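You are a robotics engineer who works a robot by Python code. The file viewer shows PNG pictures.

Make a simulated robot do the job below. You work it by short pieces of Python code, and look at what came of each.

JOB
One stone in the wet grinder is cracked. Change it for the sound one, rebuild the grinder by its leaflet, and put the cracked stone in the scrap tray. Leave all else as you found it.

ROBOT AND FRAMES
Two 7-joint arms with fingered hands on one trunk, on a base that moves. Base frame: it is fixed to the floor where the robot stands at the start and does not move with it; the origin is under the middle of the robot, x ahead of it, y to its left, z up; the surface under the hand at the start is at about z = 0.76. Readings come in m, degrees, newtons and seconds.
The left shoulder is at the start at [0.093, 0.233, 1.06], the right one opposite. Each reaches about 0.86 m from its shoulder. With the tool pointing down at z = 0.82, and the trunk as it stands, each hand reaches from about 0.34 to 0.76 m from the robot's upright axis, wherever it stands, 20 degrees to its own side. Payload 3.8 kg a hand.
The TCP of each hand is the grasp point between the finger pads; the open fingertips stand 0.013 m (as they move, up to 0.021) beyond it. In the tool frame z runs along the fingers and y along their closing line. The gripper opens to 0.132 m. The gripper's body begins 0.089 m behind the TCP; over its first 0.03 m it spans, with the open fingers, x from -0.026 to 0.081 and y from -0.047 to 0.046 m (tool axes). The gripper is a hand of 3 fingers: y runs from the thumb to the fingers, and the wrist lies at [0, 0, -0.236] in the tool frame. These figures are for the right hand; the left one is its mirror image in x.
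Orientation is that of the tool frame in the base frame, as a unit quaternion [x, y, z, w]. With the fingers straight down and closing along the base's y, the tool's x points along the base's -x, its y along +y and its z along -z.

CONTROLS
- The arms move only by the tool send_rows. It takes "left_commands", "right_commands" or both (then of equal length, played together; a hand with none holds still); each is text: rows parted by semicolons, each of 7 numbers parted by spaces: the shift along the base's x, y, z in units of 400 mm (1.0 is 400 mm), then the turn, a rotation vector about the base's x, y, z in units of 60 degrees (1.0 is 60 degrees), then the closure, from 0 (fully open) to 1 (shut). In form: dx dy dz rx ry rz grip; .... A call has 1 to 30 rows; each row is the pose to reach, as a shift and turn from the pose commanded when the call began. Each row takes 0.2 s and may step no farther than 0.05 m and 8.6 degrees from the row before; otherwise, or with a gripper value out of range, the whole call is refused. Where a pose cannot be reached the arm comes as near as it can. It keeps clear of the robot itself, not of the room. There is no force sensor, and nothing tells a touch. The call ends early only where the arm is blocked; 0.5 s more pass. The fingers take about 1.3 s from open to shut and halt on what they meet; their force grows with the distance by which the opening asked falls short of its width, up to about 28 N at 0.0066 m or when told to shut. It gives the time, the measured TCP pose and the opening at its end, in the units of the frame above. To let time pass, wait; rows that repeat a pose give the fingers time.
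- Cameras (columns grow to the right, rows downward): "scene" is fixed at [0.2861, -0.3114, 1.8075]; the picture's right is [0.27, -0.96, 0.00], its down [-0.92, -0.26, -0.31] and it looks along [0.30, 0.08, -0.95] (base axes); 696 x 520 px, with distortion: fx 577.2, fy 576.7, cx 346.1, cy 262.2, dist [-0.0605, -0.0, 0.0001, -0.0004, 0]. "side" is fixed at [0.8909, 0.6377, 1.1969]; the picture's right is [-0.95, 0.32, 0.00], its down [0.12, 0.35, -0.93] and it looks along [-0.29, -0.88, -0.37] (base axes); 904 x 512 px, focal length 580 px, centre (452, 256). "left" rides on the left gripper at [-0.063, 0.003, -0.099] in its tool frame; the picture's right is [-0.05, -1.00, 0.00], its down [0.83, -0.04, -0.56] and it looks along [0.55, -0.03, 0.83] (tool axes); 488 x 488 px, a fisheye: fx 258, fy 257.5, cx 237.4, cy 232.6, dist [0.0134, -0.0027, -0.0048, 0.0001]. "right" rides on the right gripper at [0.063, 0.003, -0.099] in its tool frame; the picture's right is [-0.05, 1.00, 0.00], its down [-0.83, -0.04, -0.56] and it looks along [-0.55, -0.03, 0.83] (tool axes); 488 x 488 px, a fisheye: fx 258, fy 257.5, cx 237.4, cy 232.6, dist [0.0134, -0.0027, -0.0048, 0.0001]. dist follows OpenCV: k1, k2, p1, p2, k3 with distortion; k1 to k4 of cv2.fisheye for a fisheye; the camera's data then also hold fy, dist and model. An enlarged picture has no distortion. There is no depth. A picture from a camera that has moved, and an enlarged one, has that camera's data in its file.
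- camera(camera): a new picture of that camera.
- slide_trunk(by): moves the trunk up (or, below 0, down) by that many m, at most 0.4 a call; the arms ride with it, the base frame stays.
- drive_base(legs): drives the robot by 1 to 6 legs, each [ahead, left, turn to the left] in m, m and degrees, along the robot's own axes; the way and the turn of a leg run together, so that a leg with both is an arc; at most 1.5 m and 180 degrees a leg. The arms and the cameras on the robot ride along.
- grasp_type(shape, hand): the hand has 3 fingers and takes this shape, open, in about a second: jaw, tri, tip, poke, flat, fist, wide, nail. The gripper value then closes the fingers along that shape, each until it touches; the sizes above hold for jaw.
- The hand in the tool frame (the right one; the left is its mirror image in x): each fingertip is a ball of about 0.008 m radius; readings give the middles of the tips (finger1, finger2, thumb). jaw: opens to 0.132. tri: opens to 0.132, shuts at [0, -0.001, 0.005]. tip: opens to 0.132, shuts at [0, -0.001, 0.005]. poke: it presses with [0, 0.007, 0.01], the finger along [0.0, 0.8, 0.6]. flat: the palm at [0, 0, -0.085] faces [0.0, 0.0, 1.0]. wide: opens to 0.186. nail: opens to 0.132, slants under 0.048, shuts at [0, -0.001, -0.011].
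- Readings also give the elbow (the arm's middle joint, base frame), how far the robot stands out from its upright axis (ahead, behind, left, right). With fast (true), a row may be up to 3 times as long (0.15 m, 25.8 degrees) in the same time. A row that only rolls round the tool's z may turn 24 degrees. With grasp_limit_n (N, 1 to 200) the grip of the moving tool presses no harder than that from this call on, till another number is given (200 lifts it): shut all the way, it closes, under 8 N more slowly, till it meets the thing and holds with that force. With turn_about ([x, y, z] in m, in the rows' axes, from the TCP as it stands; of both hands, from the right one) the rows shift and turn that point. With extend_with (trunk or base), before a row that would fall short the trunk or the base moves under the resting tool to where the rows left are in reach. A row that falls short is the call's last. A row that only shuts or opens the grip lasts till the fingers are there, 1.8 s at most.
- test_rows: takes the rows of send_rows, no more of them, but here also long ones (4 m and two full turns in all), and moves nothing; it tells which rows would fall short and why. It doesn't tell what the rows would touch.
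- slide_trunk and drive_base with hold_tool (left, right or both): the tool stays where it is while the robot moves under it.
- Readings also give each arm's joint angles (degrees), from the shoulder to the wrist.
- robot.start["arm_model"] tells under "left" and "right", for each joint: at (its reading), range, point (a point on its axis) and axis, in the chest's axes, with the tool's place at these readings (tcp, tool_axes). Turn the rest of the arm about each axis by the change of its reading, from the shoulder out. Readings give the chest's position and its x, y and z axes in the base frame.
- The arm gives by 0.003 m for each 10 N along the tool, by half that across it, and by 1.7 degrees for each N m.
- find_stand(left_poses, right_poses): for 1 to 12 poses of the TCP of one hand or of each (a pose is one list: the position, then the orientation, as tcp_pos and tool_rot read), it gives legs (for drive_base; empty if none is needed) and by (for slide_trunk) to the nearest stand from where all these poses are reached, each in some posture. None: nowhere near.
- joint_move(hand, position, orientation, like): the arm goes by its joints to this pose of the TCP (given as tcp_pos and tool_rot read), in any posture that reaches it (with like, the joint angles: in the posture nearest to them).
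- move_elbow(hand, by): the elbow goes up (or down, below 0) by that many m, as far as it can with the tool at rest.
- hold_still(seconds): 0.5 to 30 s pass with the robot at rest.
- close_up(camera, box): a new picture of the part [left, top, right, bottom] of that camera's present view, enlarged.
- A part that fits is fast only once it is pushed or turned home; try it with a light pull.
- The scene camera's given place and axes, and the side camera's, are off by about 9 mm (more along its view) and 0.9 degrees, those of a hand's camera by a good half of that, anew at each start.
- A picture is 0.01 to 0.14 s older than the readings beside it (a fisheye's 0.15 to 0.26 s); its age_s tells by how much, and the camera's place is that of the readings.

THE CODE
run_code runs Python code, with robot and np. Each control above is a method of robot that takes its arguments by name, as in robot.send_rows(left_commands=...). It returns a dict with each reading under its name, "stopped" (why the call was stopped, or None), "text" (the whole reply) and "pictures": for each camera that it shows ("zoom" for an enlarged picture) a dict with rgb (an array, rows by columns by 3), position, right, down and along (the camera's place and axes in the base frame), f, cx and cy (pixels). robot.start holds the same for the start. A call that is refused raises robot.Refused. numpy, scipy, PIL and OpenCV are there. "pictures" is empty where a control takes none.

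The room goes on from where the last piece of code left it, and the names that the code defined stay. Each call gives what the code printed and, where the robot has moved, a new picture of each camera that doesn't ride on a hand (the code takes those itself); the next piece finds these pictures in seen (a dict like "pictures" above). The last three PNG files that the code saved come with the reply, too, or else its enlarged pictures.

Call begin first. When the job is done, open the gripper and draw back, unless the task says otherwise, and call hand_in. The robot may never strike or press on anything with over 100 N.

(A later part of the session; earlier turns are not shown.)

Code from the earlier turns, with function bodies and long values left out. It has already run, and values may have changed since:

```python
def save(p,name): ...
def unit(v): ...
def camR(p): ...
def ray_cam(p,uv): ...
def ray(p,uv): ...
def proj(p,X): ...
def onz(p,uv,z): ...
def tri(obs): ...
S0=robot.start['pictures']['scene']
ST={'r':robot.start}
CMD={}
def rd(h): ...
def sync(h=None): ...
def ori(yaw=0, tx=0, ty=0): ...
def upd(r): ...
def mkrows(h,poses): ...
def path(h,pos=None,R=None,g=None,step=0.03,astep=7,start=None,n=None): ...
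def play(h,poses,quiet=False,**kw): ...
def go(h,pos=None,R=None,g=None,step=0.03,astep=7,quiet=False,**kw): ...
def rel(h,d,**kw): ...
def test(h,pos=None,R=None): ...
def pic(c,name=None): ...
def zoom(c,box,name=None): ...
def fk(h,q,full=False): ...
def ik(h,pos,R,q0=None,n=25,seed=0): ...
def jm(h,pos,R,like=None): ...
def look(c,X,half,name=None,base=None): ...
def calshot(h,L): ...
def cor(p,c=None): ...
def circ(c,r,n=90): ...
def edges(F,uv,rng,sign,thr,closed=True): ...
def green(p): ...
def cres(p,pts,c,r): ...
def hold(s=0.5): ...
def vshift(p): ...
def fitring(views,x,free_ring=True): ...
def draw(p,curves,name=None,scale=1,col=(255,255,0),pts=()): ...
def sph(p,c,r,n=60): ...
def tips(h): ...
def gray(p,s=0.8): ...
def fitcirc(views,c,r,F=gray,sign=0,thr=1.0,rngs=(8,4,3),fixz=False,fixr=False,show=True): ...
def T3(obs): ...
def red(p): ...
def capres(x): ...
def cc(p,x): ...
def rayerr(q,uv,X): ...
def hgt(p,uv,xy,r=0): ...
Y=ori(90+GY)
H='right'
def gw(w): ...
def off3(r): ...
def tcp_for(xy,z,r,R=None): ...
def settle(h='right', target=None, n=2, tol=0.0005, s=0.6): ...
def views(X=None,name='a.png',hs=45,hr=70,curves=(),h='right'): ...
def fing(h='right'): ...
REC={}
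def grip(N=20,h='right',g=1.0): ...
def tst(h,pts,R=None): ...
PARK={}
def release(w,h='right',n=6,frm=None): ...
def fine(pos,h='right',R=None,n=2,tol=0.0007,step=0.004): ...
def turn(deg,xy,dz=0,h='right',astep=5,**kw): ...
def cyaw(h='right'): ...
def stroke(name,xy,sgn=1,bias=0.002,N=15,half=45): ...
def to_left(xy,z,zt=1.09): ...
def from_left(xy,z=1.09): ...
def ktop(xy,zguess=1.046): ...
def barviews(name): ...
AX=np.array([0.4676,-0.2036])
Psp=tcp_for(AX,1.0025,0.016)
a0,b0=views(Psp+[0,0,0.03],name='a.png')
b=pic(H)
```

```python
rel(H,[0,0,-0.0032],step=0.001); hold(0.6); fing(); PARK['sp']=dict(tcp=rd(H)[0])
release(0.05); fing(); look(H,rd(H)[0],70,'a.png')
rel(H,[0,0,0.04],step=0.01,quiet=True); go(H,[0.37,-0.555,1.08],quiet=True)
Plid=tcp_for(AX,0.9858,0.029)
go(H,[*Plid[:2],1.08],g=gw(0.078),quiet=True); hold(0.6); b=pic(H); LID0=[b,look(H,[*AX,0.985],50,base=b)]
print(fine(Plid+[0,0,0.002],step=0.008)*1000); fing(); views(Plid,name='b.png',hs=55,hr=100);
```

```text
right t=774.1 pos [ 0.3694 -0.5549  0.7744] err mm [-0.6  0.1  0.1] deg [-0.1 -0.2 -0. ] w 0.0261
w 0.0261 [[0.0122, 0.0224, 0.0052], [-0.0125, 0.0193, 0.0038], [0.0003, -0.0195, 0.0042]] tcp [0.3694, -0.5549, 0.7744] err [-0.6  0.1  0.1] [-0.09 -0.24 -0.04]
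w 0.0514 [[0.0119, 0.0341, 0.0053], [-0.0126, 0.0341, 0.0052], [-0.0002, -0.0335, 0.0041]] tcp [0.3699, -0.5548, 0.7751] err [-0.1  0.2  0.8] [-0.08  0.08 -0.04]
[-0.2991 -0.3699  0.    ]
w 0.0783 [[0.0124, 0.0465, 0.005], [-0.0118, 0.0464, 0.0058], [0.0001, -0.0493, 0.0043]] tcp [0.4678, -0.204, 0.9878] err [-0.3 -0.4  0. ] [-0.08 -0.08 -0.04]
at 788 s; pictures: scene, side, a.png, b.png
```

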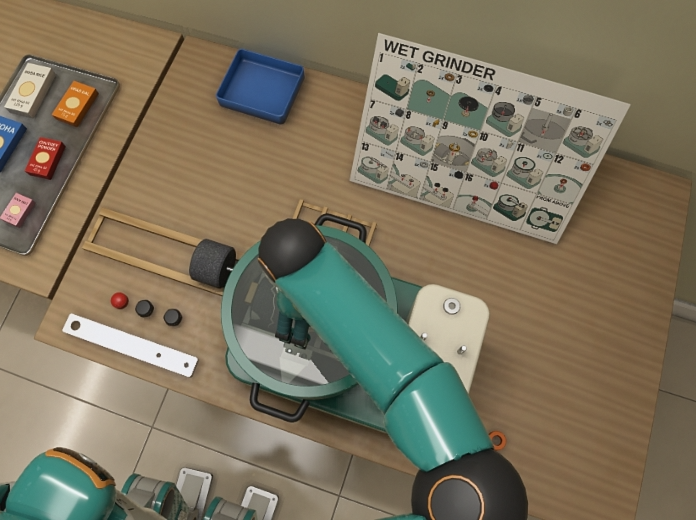

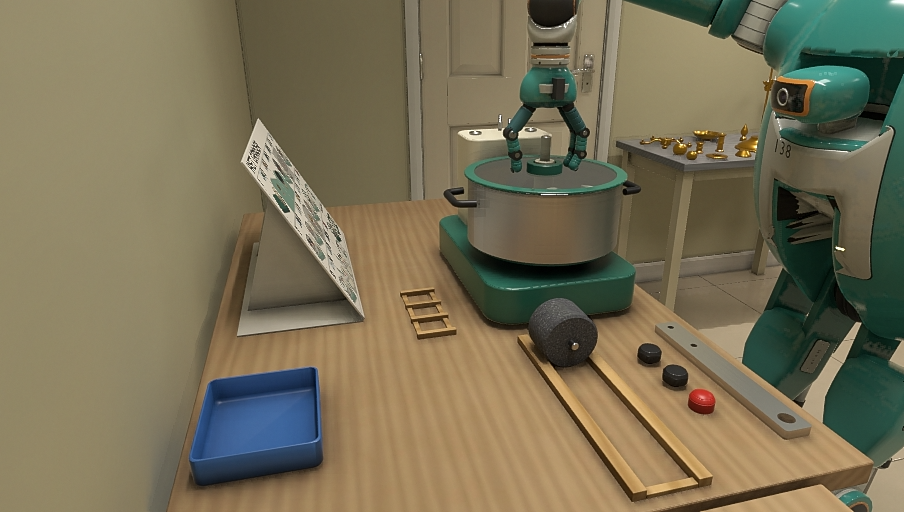

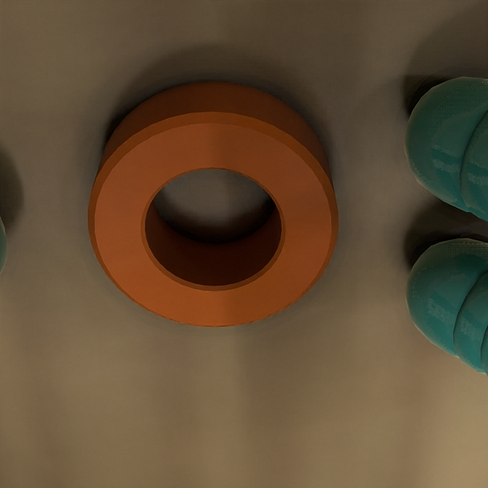

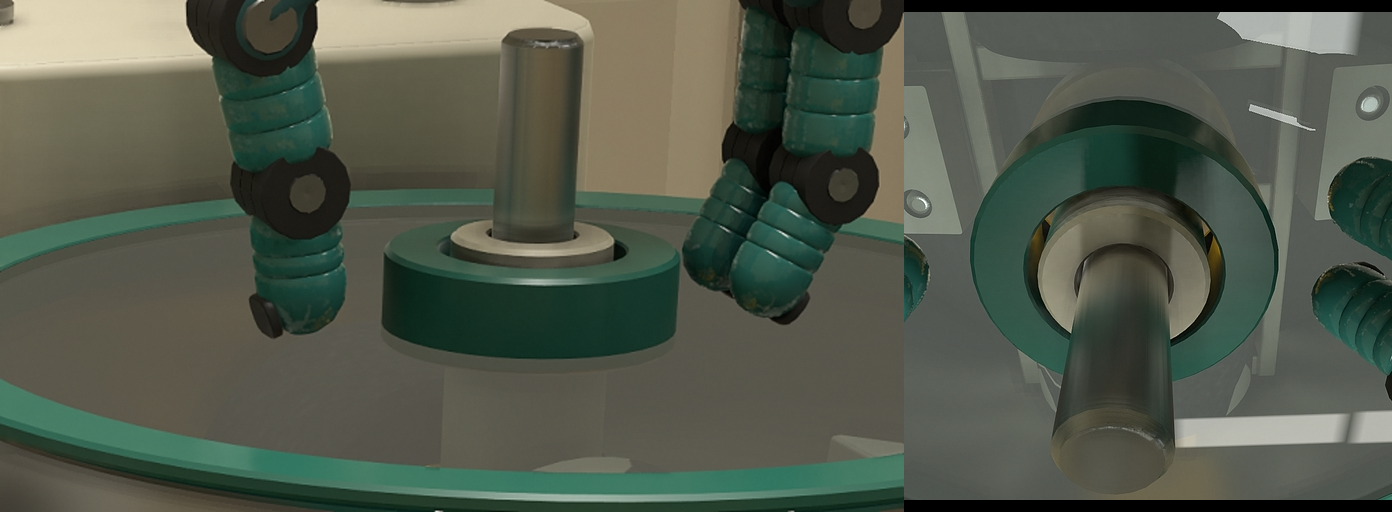

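```python
rel(H,[0.0005,0,-0.0024],step=0.001); hold(0.5); fing()
grip(28); a0,b0=views(Plid,name='a.png',hs=100,hr=100); REC['lid']=dict(tcp=rd(H),cmd=CMD[H][0].copy(),side=a0,hand=b0)
rel(H,[0,0,0.012],step=0.001); hold(0.6); fing(); views(Plid,name='b.png',hs=100,hr=100);
```

```text
right t=789.2 pos [ 0.4677 -0.2041  0.9873] err mm [-0.9 -0.5  1.9] deg [-0.1  0.1 -0. ] w 0.0786
w 0.0786 [[0.0124, 0.0465, 0.005], [-0.0118, 0.0472, 0.0051], [0.0001, -0.0493, 0.0043]] tcp [0.468, -0.2046, 0.986] err [-0.6 -1.   0.6] [-0.16  0.17 -0.04]
w 0.0496 [[0.0119, 0.0333, 0.0048], [-0.0125, 0.0332, 0.0049], [0.0004, -0.0327, 0.0035]] tcp [0.4699, -0.2036, 0.9873] err [1.3 0.  1.9] [0.   0.   0.05]
right t=794.5 pos [ 0.4695 -0.2034  0.9968] err mm [ 0.9  0.2 -0.6] deg [ 0.1 -0.2 -0.1] w 0.0447
w 0.0439 [[0.0122, 0.0309, 0.0054], [-0.0123, 0.0291, 0.0037], [0.0007, -0.0295, 0.003]] tcp [0.4696, -0.2033, 0.9969] err [ 1.   0.3 -0.5] [ 0.07 -0.25 -0.11]
at 795 s; pictures: scene, side, a.png, b.png
```

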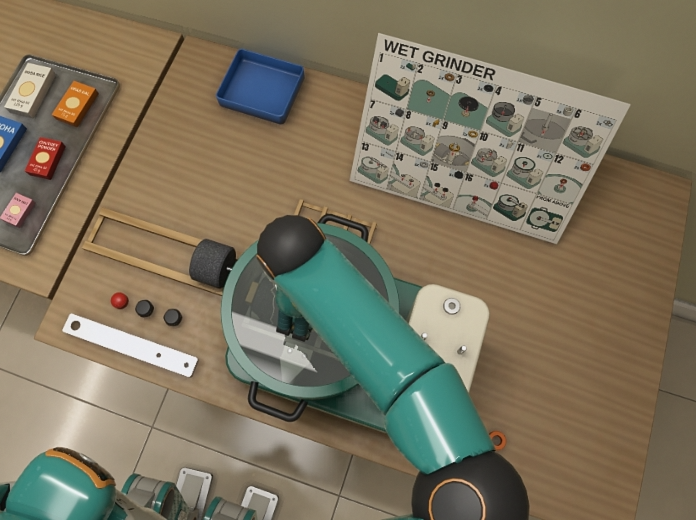

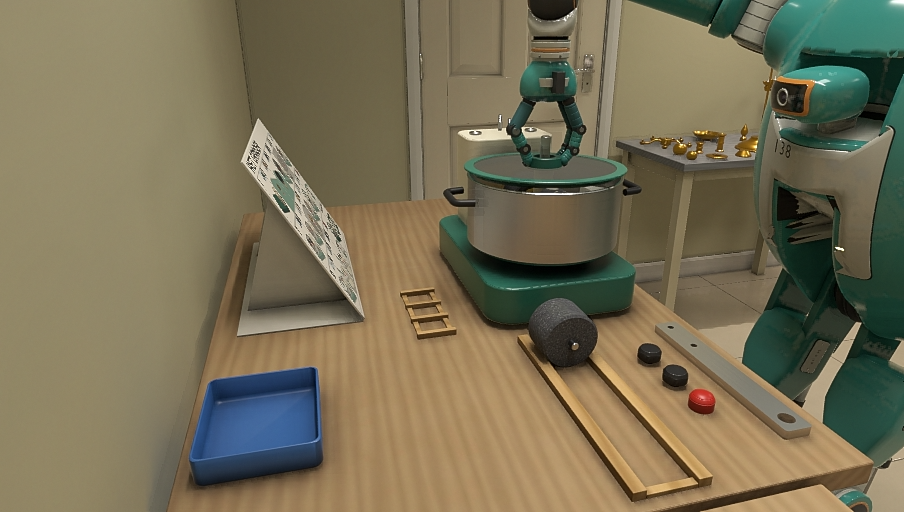

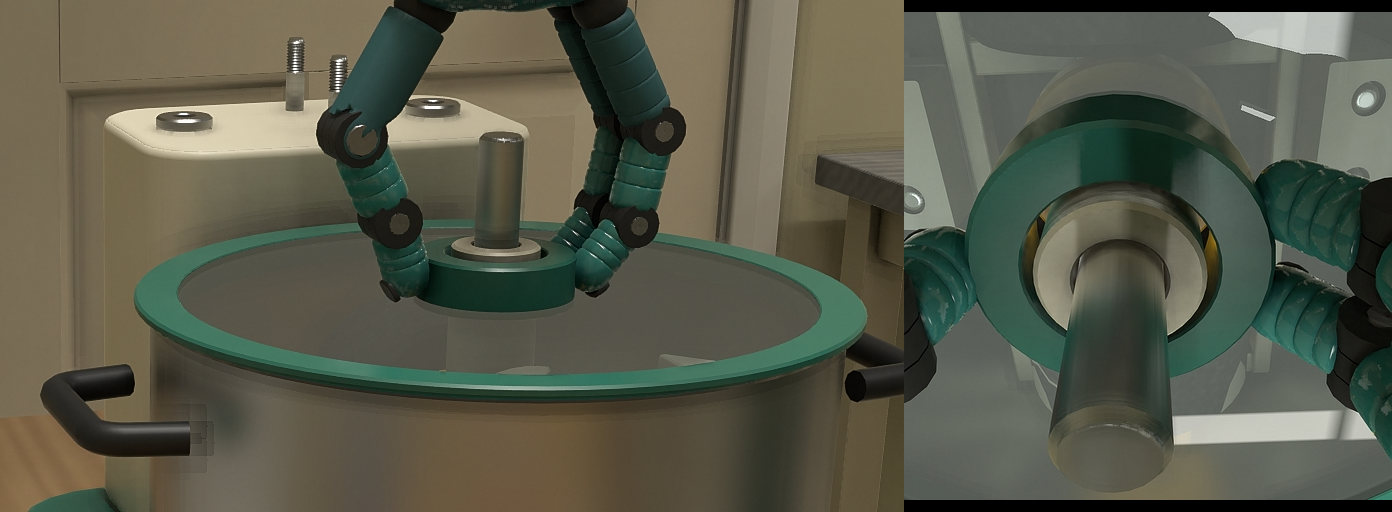

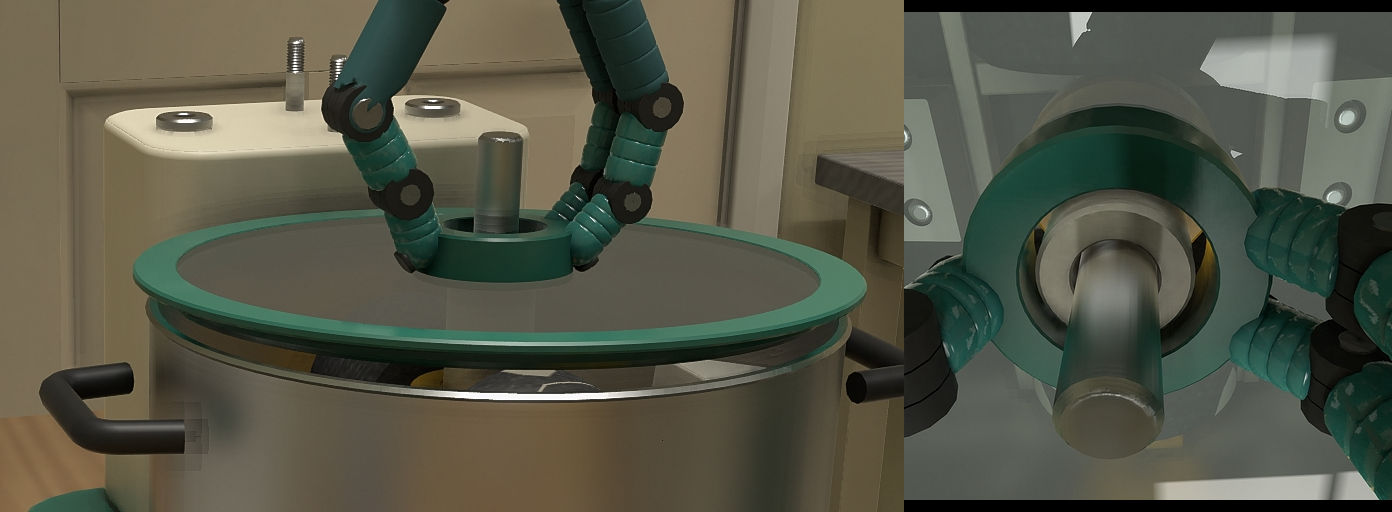

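```python
rel(H,[0,0,-0.011],step=0.0015); hold(0.5); fing()
release(0.075,frm=gw(0.045)); fing(); views(Plid,name='a.png',hs=100,hr=100)
print(fine([0.4683,-0.2040,0.9848],n=2,tol=0.0005)*1000); fing()
grip(12); a0,b0=views(Plid,name='b.png',hs=55,hr=100); REC['lid']=dict(tcp=rd(H),cmd=CMD[H][0].copy(),side=a0,hand=b0)
```

```text
right t=797.1 pos [ 0.4683 -0.2031  0.9869] err mm [-0.3  0.5  0.5] deg [-0.1 -0.1 -0.1] w 0.0439
w 0.0439 [[0.0122, 0.0309, 0.0054], [-0.0114, 0.028, 0.0038], [0.0007, -0.0295, 0.003]] tcp [0.4682, -0.2031, 0.9868] err [-0.4  0.5  0.4] [-0.08 -0.08  0.05]
w 0.0775 [[0.0122, 0.0462, 0.0046], [-0.0115, 0.0475, 0.0047], [0.0001, -0.0474, 0.0046]] tcp [0.4689, -0.2029, 0.9863] err [ 0.3  0.7 -0.1] [ 0.    0.   -0.04]
[ 0.1 -0.1  0.5]
w 0.0765 [[0.0121, 0.0473, 0.0048], [-0.0122, 0.045, 0.0048], [0.0001, -0.0474, 0.0046]] tcp [0.4684, -0.2041, 0.9853] err [-0.8  0.5  2.3] [ 0.17  0.32 -0.04]
w 0.0561 [[0.0124, 0.0389, 0.0053], [-0.0114, 0.0379, 0.0052], [0.0005, -0.0351, 0.0044]] tcp [0.4686, -0.2042, 0.9855] err [-0.6  0.4  2.5] [0.   0.16 0.13]
at 805 s; pictures: scene, side, a.png, b.png
```

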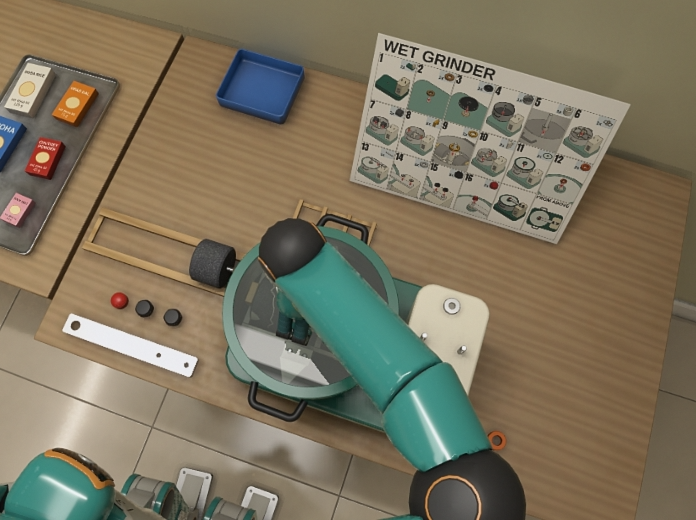

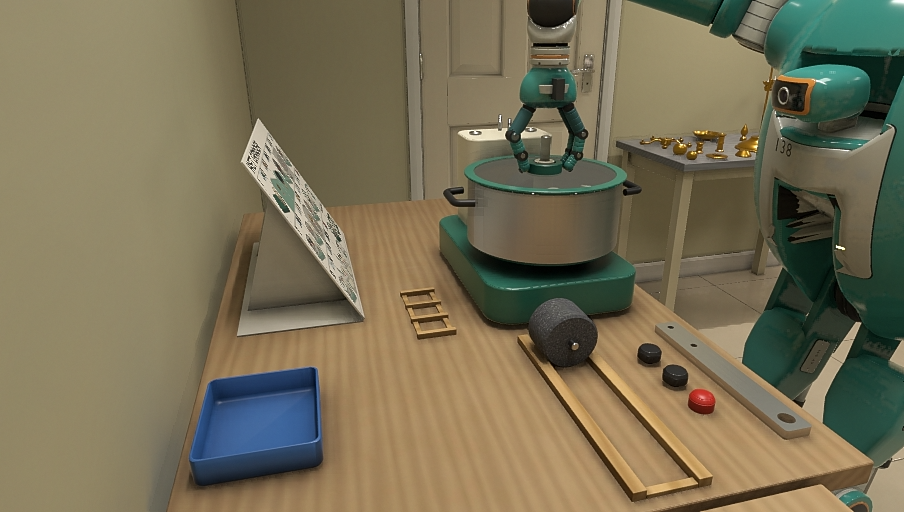

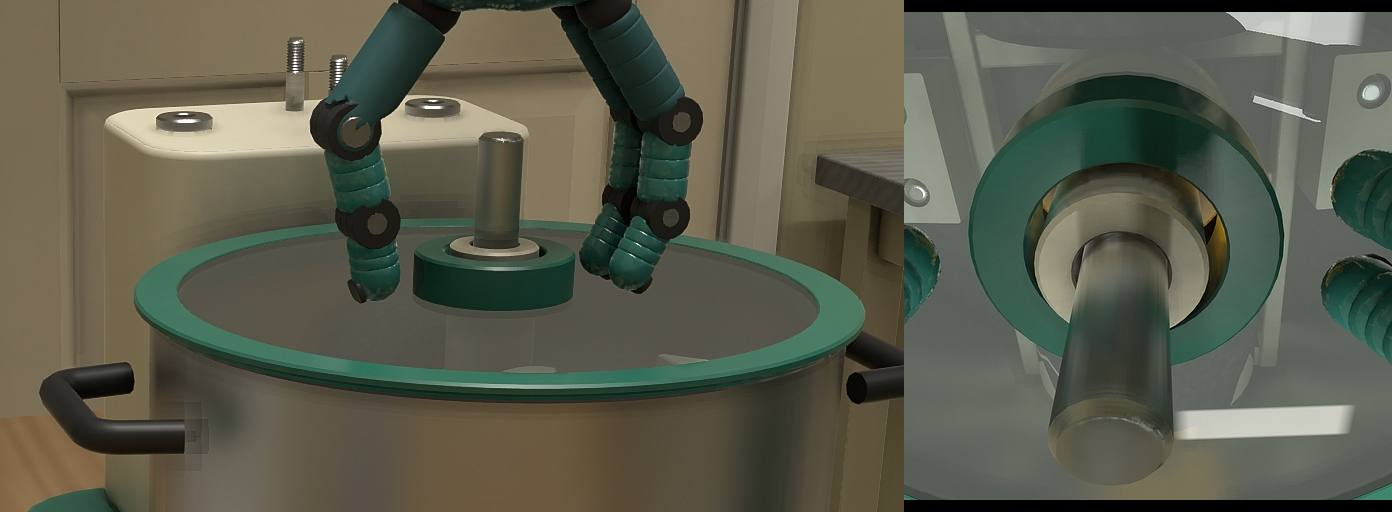

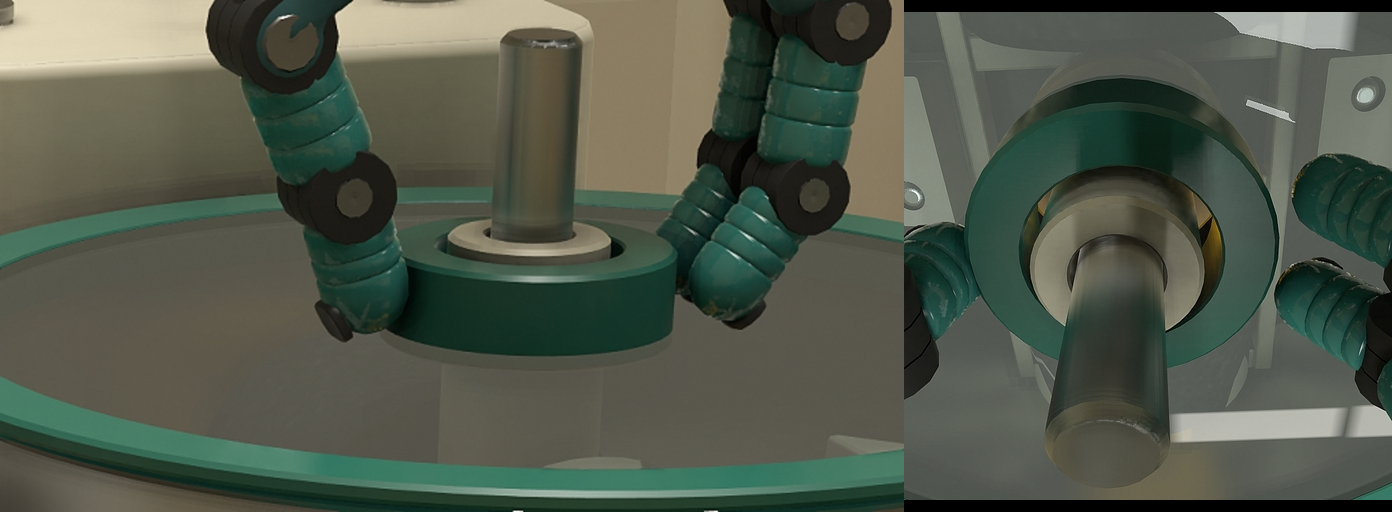

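```python
release(0.07,frm=gw(0.058),n=2)
rel(H,[0,0,0.0045],step=0.0015,quiet=True); hold(0.6); fing()
grip(12); hold(0.6); fing(); a0,b0=views(Plid,name='b.png',hs=55,hr=100); REC['lid']=dict(tcp=rd(H),cmd=CMD[H][0].copy(),side=a0,hand=b0)
```

```text
w 0.0705 [[0.0125, 0.0427, 0.0046], [-0.0122, 0.0439, 0.0055], [0.0001, -0.044, 0.0041]] tcp [0.4691, -0.2053, 0.9878] err [-0.1 -0.7  0.3] [-0.08 -0.08 -0.11]
w 0.0477 [[0.0121, 0.033, 0.0056], [-0.0118, 0.0326, 0.0055], [0.001, -0.0321, 0.0039]] tcp [0.4699, -0.2037, 0.9864] err [ 0.7  0.9 -1.1] [-0.08 -0.08  0.05]
w 0.0477 [[0.0121, 0.033, 0.0056], [-0.0118, 0.0326, 0.0055], [0.001, -0.0321, 0.0039]] tcp [0.4699, -0.2037, 0.9864] err [ 0.7  0.9 -1.1] [-0.08 -0.08  0.05]
at 811 s; pictures: scene, side, b.png
```

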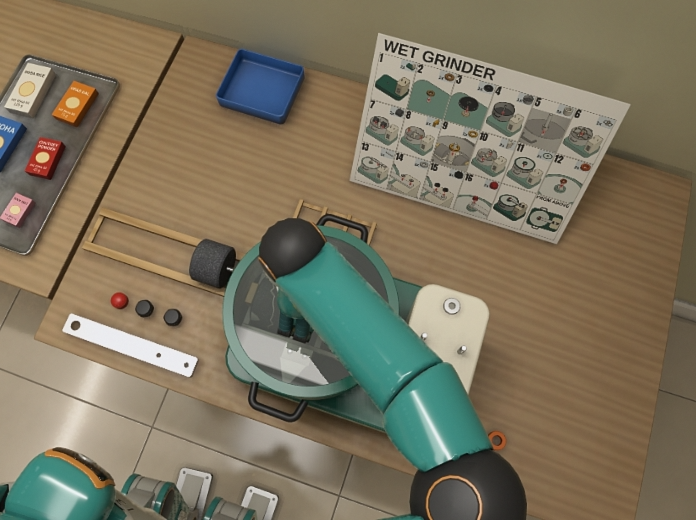

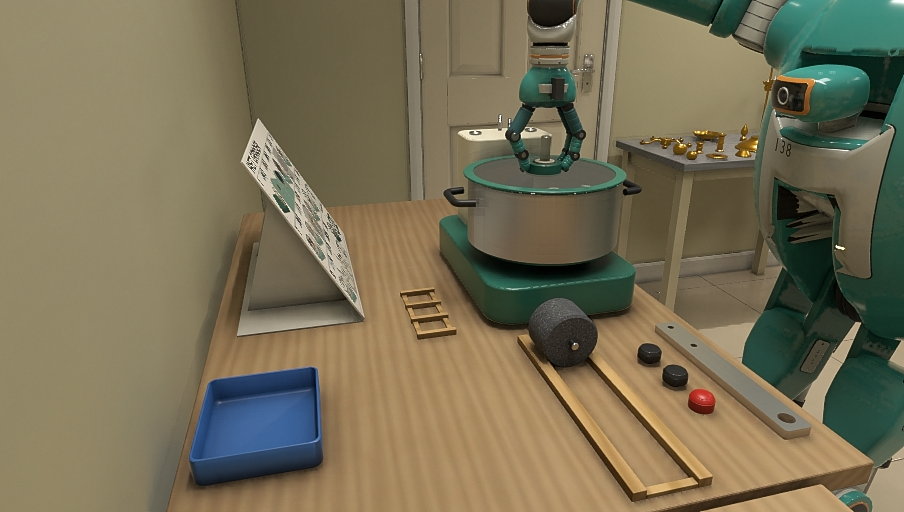

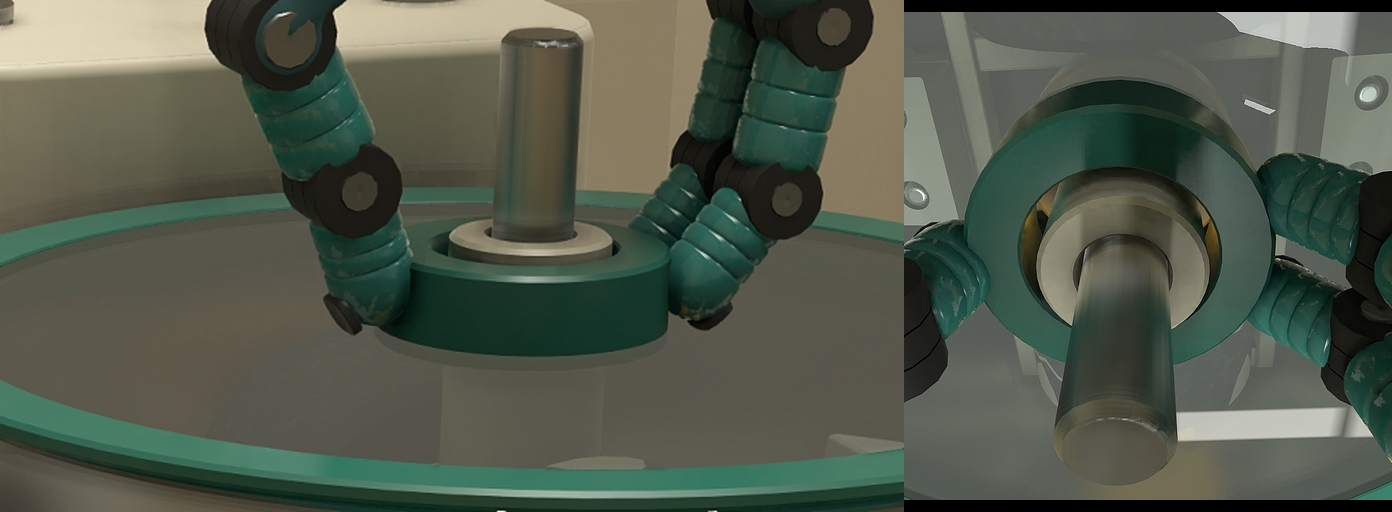

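```python
rel(H,[0,0,0.012],step=0.001); hold(0.6); fing(); views(Plid,name='a.png',hs=100,hr=100); hold(3); fing(); views(Plid,name='b.png',hs=100,hr=100);
```

```text
right t=813.7 pos [ 0.4705 -0.2063  0.9989] err mm [ 1.3 -1.7 -0.6] deg [-0.1 -0.1 -0.1] w 0.0477
w 0.0477 [[0.0121, 0.033, 0.0056], [-0.0118, 0.0326, 0.0055], [0.001, -0.0321, 0.0039]] tcp [0.4707, -0.2062, 0.9989] err [ 1.5 -1.6 -0.6] [-0.08 -0.08 -0.11]
w 0.0477 [[0.0121, 0.033, 0.0056], [-0.0118, 0.0326, 0.0055], [0.001, -0.0321, 0.0039]] tcp [0.4706, -0.2062, 0.9987] err [ 1.4 -1.6 -0.8] [-0.08 -0.08 -0.11]
at 817 s; pictures: scene, side, a.png, b.png
```

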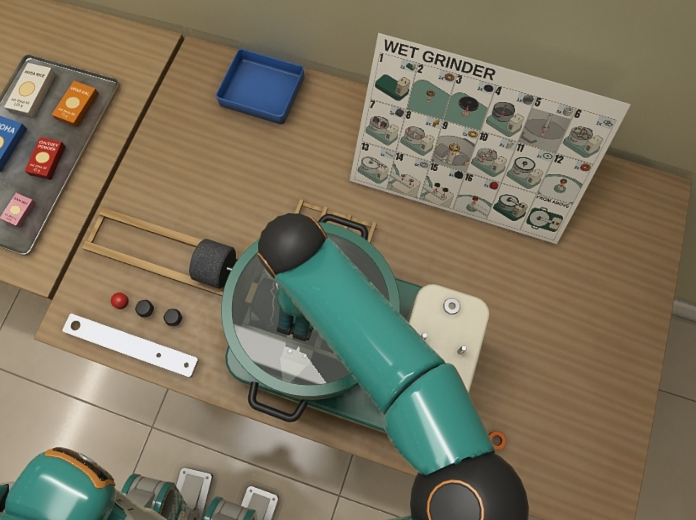

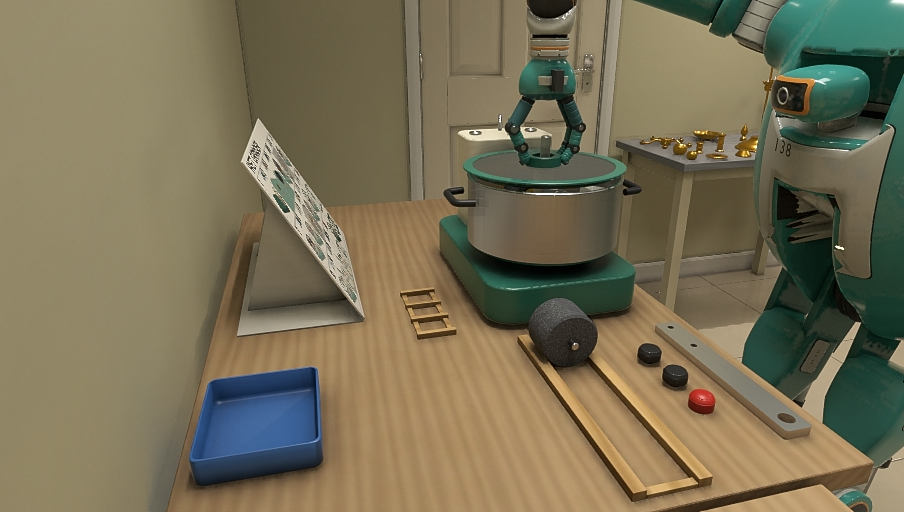

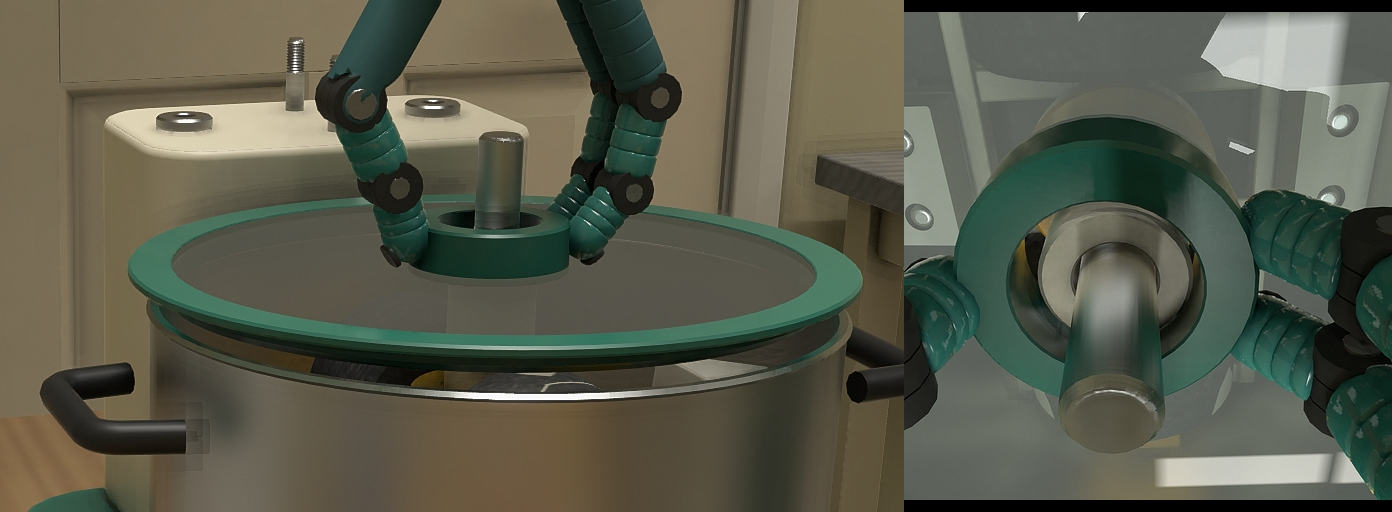

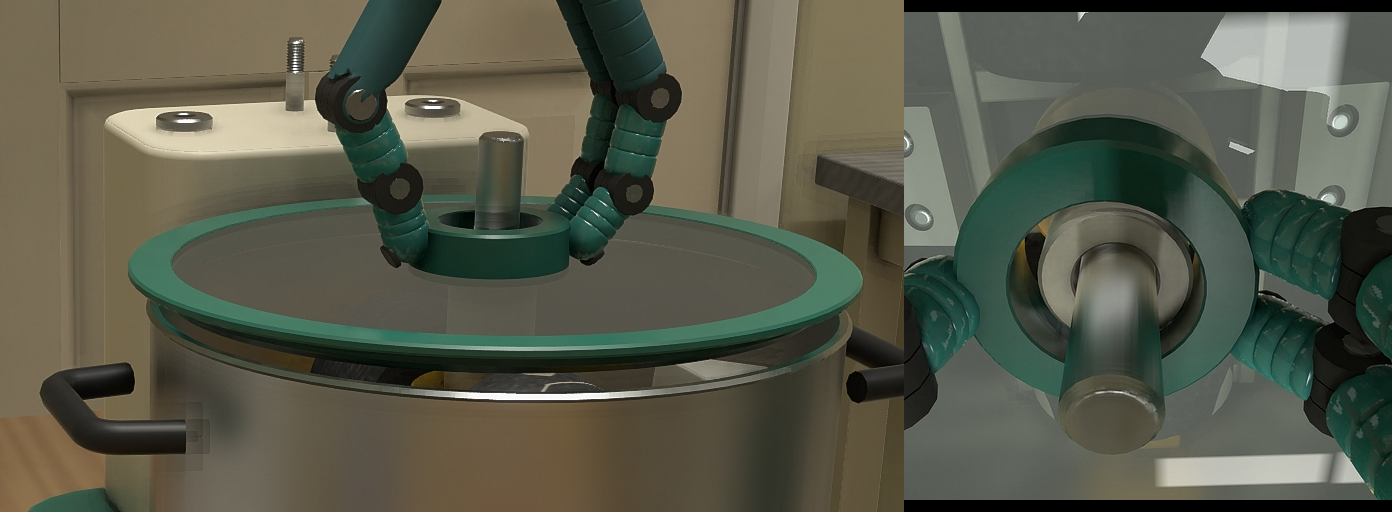

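```python
rel(H,[-0.0015,0.002,0.012],step=0.002,quiet=True); rel(H,[0,0,0.04],step=0.003); hold(0.5); fing()
rel(H,[0,0,0.035],step=0.006); hold(0.6); fing(); views(name='a.png',hs=130,hr=100)
for xy in [(0.48,-0.68),(0.47,-0.685),(0.46,-0.69)]: print(xy,tst(H,[[*xy,1.085],[*xy,0.9],[*xy,0.78]]))
print(onz(cor(S0),np.array([(688.,172),(632,520),(660,345),(35,340),(300,445)]),0.7585))
```

```text
right t=822.2 pos [ 0.4681 -0.2027  1.0517] err mm [ 0.4 -0.1  0.2] deg [-0.  -0.2 -0.1] w 0.0477
w 0.0477 [[0.0121, 0.033, 0.0056], [-0.0118, 0.0326, 0.0055], [0.001, -0.0321, 0.0039]] tcp [0.4682, -0.2026, 1.0517] err [0.5 0.  0.2] [-0.08 -0.08 -0.11]
right t=824.2 pos [ 0.4663 -0.2015  1.0873] err mm [-1.4  1.1  0.8] deg [-0.1 -0.1 -0.1] w 0.0477
w 0.0477 [[0.0121, 0.033, 0.0056], [-0.0118, 0.0326, 0.0055], [0.001, -0.0321, 0.0039]] tcp [0.4667, -0.2016, 1.0874] err [-1.   1.   0.9] [-0.08 -0.08 -0.11]
(0.48, -0.68) right hand would fall short: row 1, 2, 3 (row 1: the arm is stretched; short by 0.033 m and 0.0 degrees; the last pose is in reach with the trunk move
(0.47, -0.685) right hand would fall short: row 1, 2, 3 (row 1: the arm is stretched; short by 0.028 m and 0.0 degrees; the last pose is in reach with the trunk move
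(0.46, -0.69) right hand would fall short: row 1, 2, 3 (row 1: the arm is stretched; short by 0.023 m and 0.0 degrees; the last pose is in reach with the trunk move
[[ 0.9865 -0.847   0.7585]
 [ 0.2959 -0.8133  0.7585]
 [ 0.6113 -0.8247  0.7585]
 [ 0.3154  0.3011  0.7585]
 [ 0.2705 -0.2304  0.7585]]
at 825 s; pictures: scene, side, a.png
```

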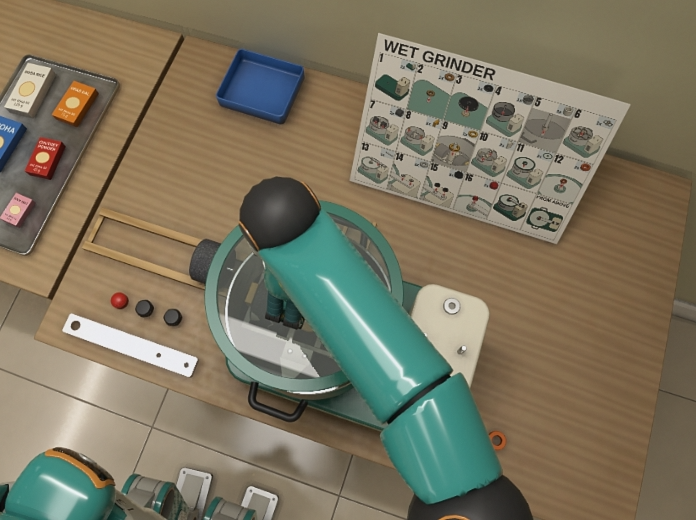

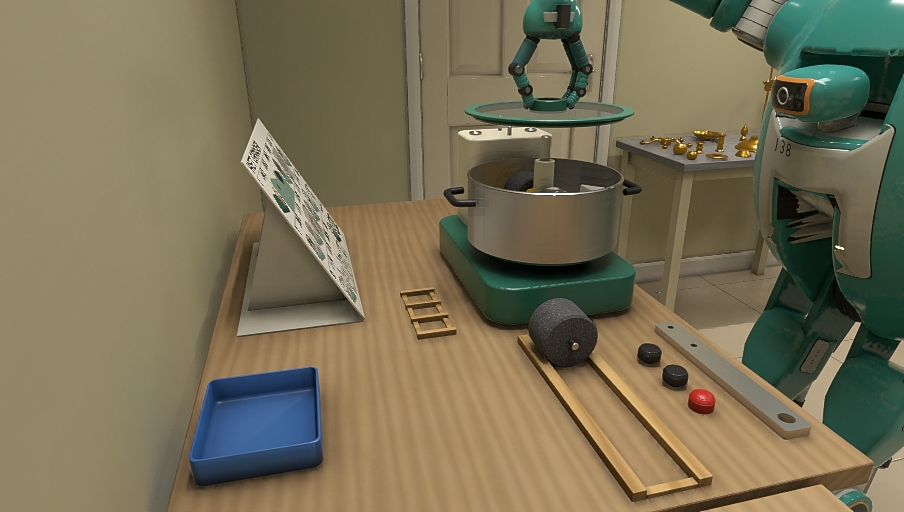

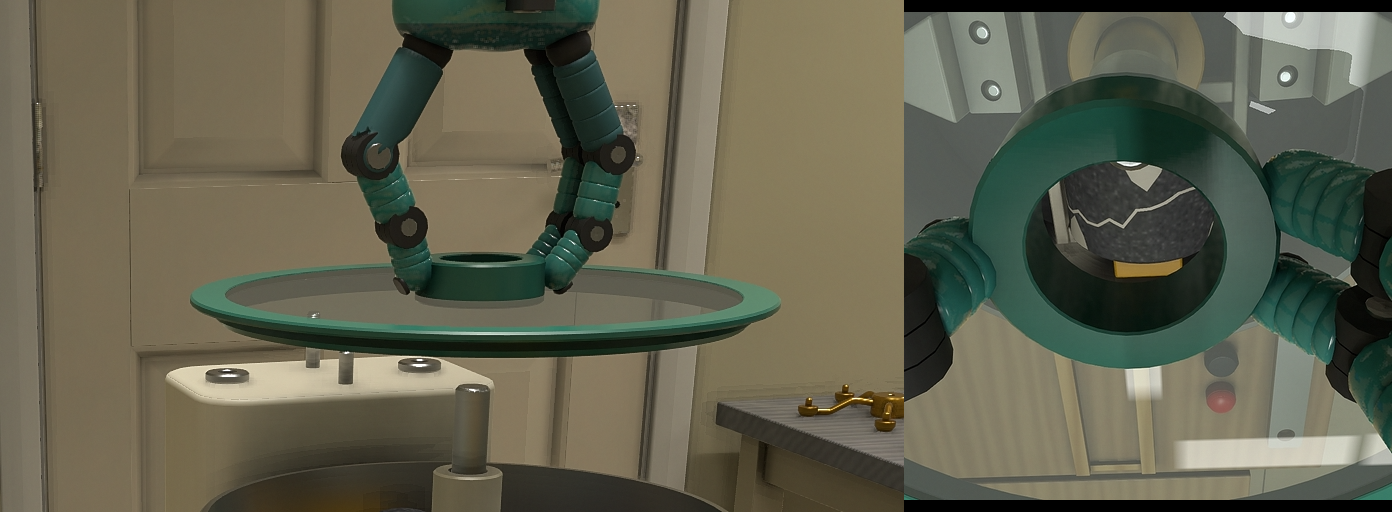

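```python
go(H,[0.42,-0.63,1.085],step=0.015); hold(0.5); fing()
r=upd(robot.slide_trunk(by=-0.07,hold_tool='right')); print(r['stopped'],r['chest position'],r['right_joint angles'],r['trunk travel left (down, up)']); 
sync('left'); CMD[H][0]=rd(H)[0].copy(); fing()
for xy in [(0.48,-0.68),(0.47,-0.685),(0.46,-0.69),(0.45,-0.69)]: print(xy,tst(H,[[0.44,-0.66,1.06],[*xy,1.0],[*xy,0.9],[*xy,0.78]]))
```

```text
right t=831.0 pos [ 0.4189 -0.6299  1.0849] err mm [-1.1  0.1 -0.1] deg [ 0.2 -0.2 -0. ] w 0.0476
w 0.0476 [[0.0121, 0.033, 0.0056], [-0.0118, 0.0326, 0.0055], [0.001, -0.0321, 0.0039]] tcp [0.4189, -0.6296, 1.0849] err [-1.1  0.4 -0.1] [-0.09 -0.24 -0.11]
None [0.0304, -0.0004, 1.1109] [126.3, 104.7, -88.8, 62.8, -80.9, 108.6, -10.9] [-0.408, 0.073]
w 0.0472 [[0.0121, 0.033, 0.0056], [-0.012, 0.032, 0.0056], [0.001, -0.0321, 0.0039]] tcp [0.4196, -0.6304, 1.0854] err [0. 0. 0.] [-0.01 -0.32 -0.11]
(0.48, -0.68) every row is in reach
(0.47, -0.685) every row is in reach
(0.46, -0.69) every row is in reach
(0.45, -0.69) every row is in reach
at 833 s; pictures: scene, side
```

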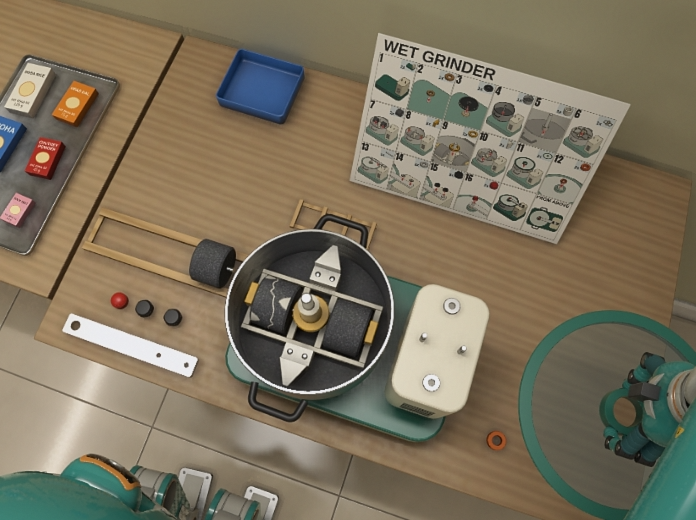

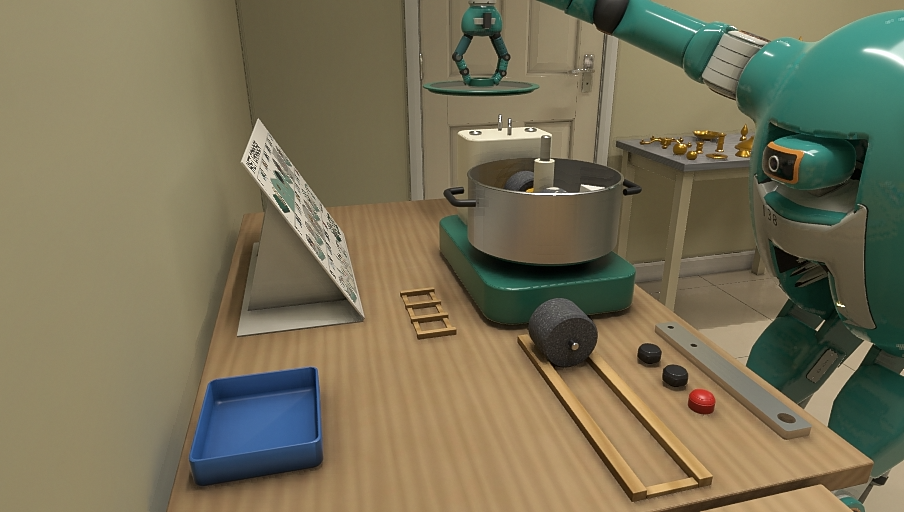

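```python
p=zoom('side',[410,60,560,145],'a.png')
go(H,[0.44,-0.66,1.06],Y,step=0.015,quiet=True); go(H,[0.478,-0.682,1.0],step=0.015,quiet=True); go(H,[0.478,-0.682,0.80],step=0.015); hold(0.5); fing()
for i in range(8):
    rel(H,[0,0,-0.002],step=0.001,quiet=True); hold(0.5); e=rd(H)[0]-CMD[H][0]; print(rd(H)[0],(e*1000).round(1),ST['r']['right_gripper_width'])
    if e[2]>0.002: break
b=pic(H); save(np.hstack([b['rgb'],look(H,rd(H)[0],100,base=b)['rgb']]),'b.png')
```

```text
right t=839.0 pos [ 0.478  -0.6816  0.7987] err mm [ 0.   0.4 -1.3] deg [-0.2 -0.2 -0. ] w 0.047
w 0.047 [[0.0121, 0.033, 0.0056], [-0.012, 0.032, 0.0056], [0.001, -0.0321, 0.0039]] tcp [0.478, -0.6813, 0.7985] err [ 0.   0.7 -1.5] [-0.17 -0.16 -0.04]
[ 0.4789 -0.6799  0.7969] [ 0.9  2.1 -1.1] 0.047
[ 0.4777 -0.6817  0.7939] [-0.3  0.3 -2.1] 0.047
[ 0.479  -0.6823  0.7932] [ 1.  -0.3 -0.8] 0.047
[ 0.4779 -0.68    0.7909] [-0.1  2.  -1.1] 0.047
[ 0.4774 -0.6817  0.7905] [-0.6  0.3  0.5] 0.047
[ 0.4785 -0.682   0.7868] [ 0.5  0.  -1.2] 0.047
[ 0.4785 -0.6819  0.7866] [0.5 0.1 0.6] 0.047
[ 0.4785 -0.6809  0.7858] [0.5 1.1 1.8] 0.0469
at 849 s; pictures: scene, side, a.png, b.png
```

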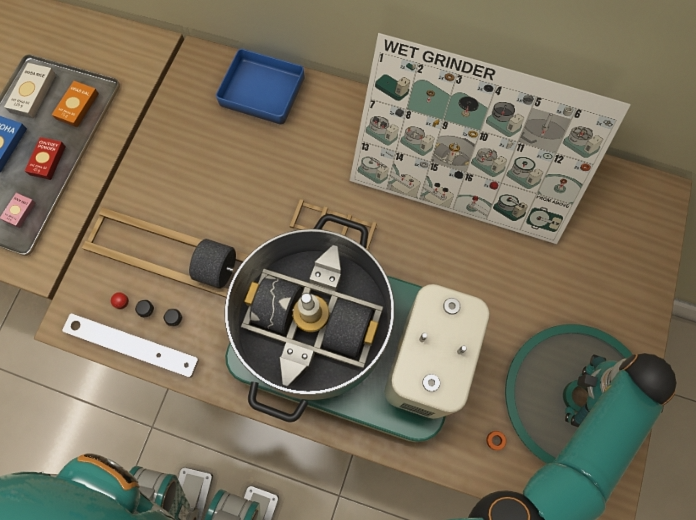

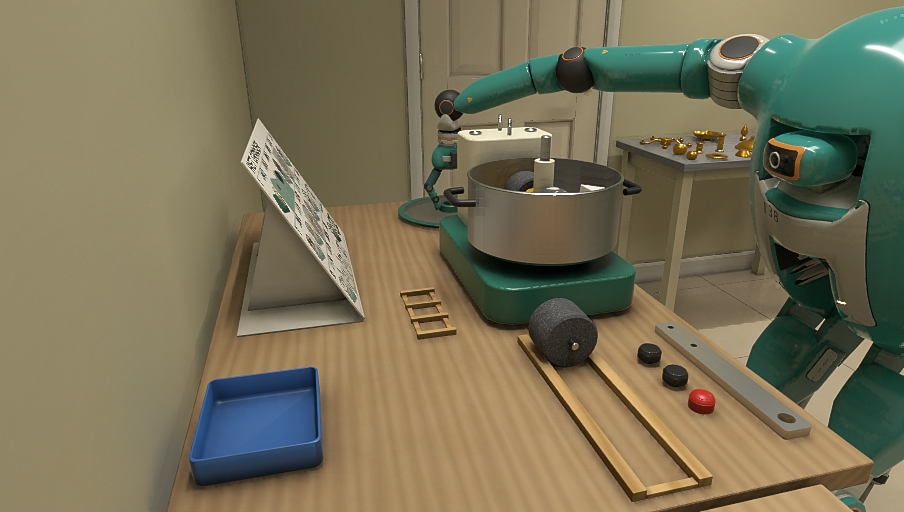

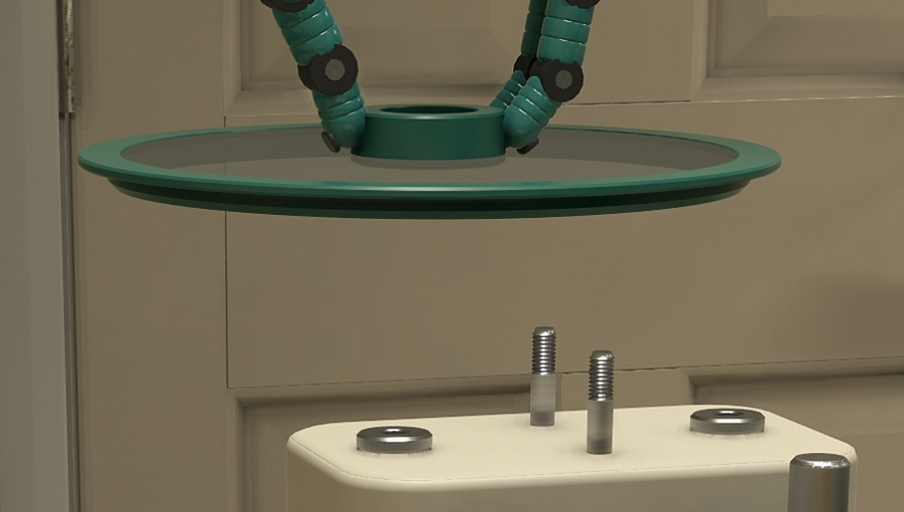

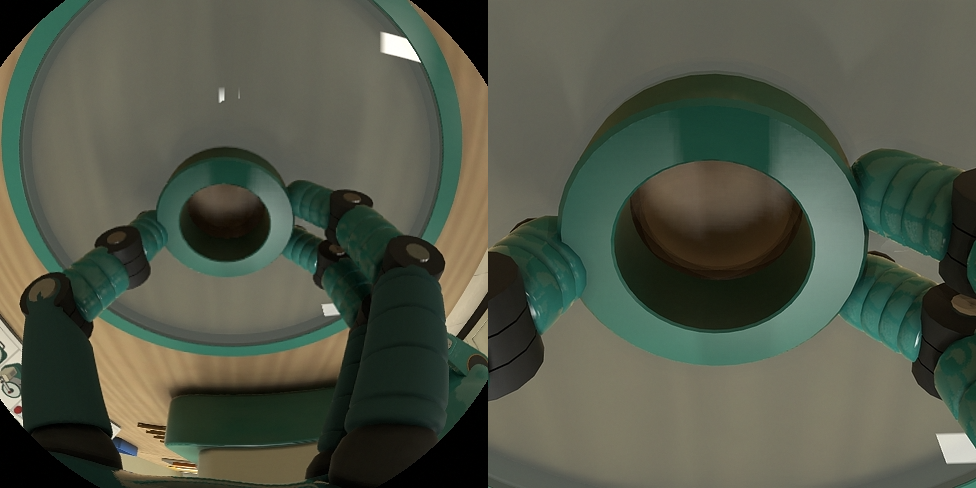

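```python
a=zoom('side',[385,180,465,235]); PARK['lid']=dict(tcp=rd(H)[0],hand=look(H,rd(H)[0],100))
rel(H,[0,0,0.0015],quiet=True); release(0.075,frm=gw(0.044)); fing(); b=zoom('side',[385,180,465,235]); save(np.vstack([a['rgb'],b['rgb']]),'a.png')
PARK['lid']['open']=look(H,rd(H)[0],100); PARK['lid']['tcp2']=rd(H)[0]
rel(H,[0,0,0.04],step=0.008,quiet=True); go(H,[0.46,-0.66,1.0],quiet=True); go(H,[0.42,-0.60,1.07],quiet=True)
zoom('scene',[215,215,405,405],'b.png');
```

```text
w 0.0784 [[0.0122, 0.0457, 0.0052], [-0.0118, 0.0476, 0.0052], [-0.0001, -0.0471, 0.0035]] tcp [0.4772, -0.6819, 0.7858] err [-0.8  0.1  0.3] [ 0.    0.16 -0.04]
at 857 s; pictures: scene, side, a.png, b.png
```

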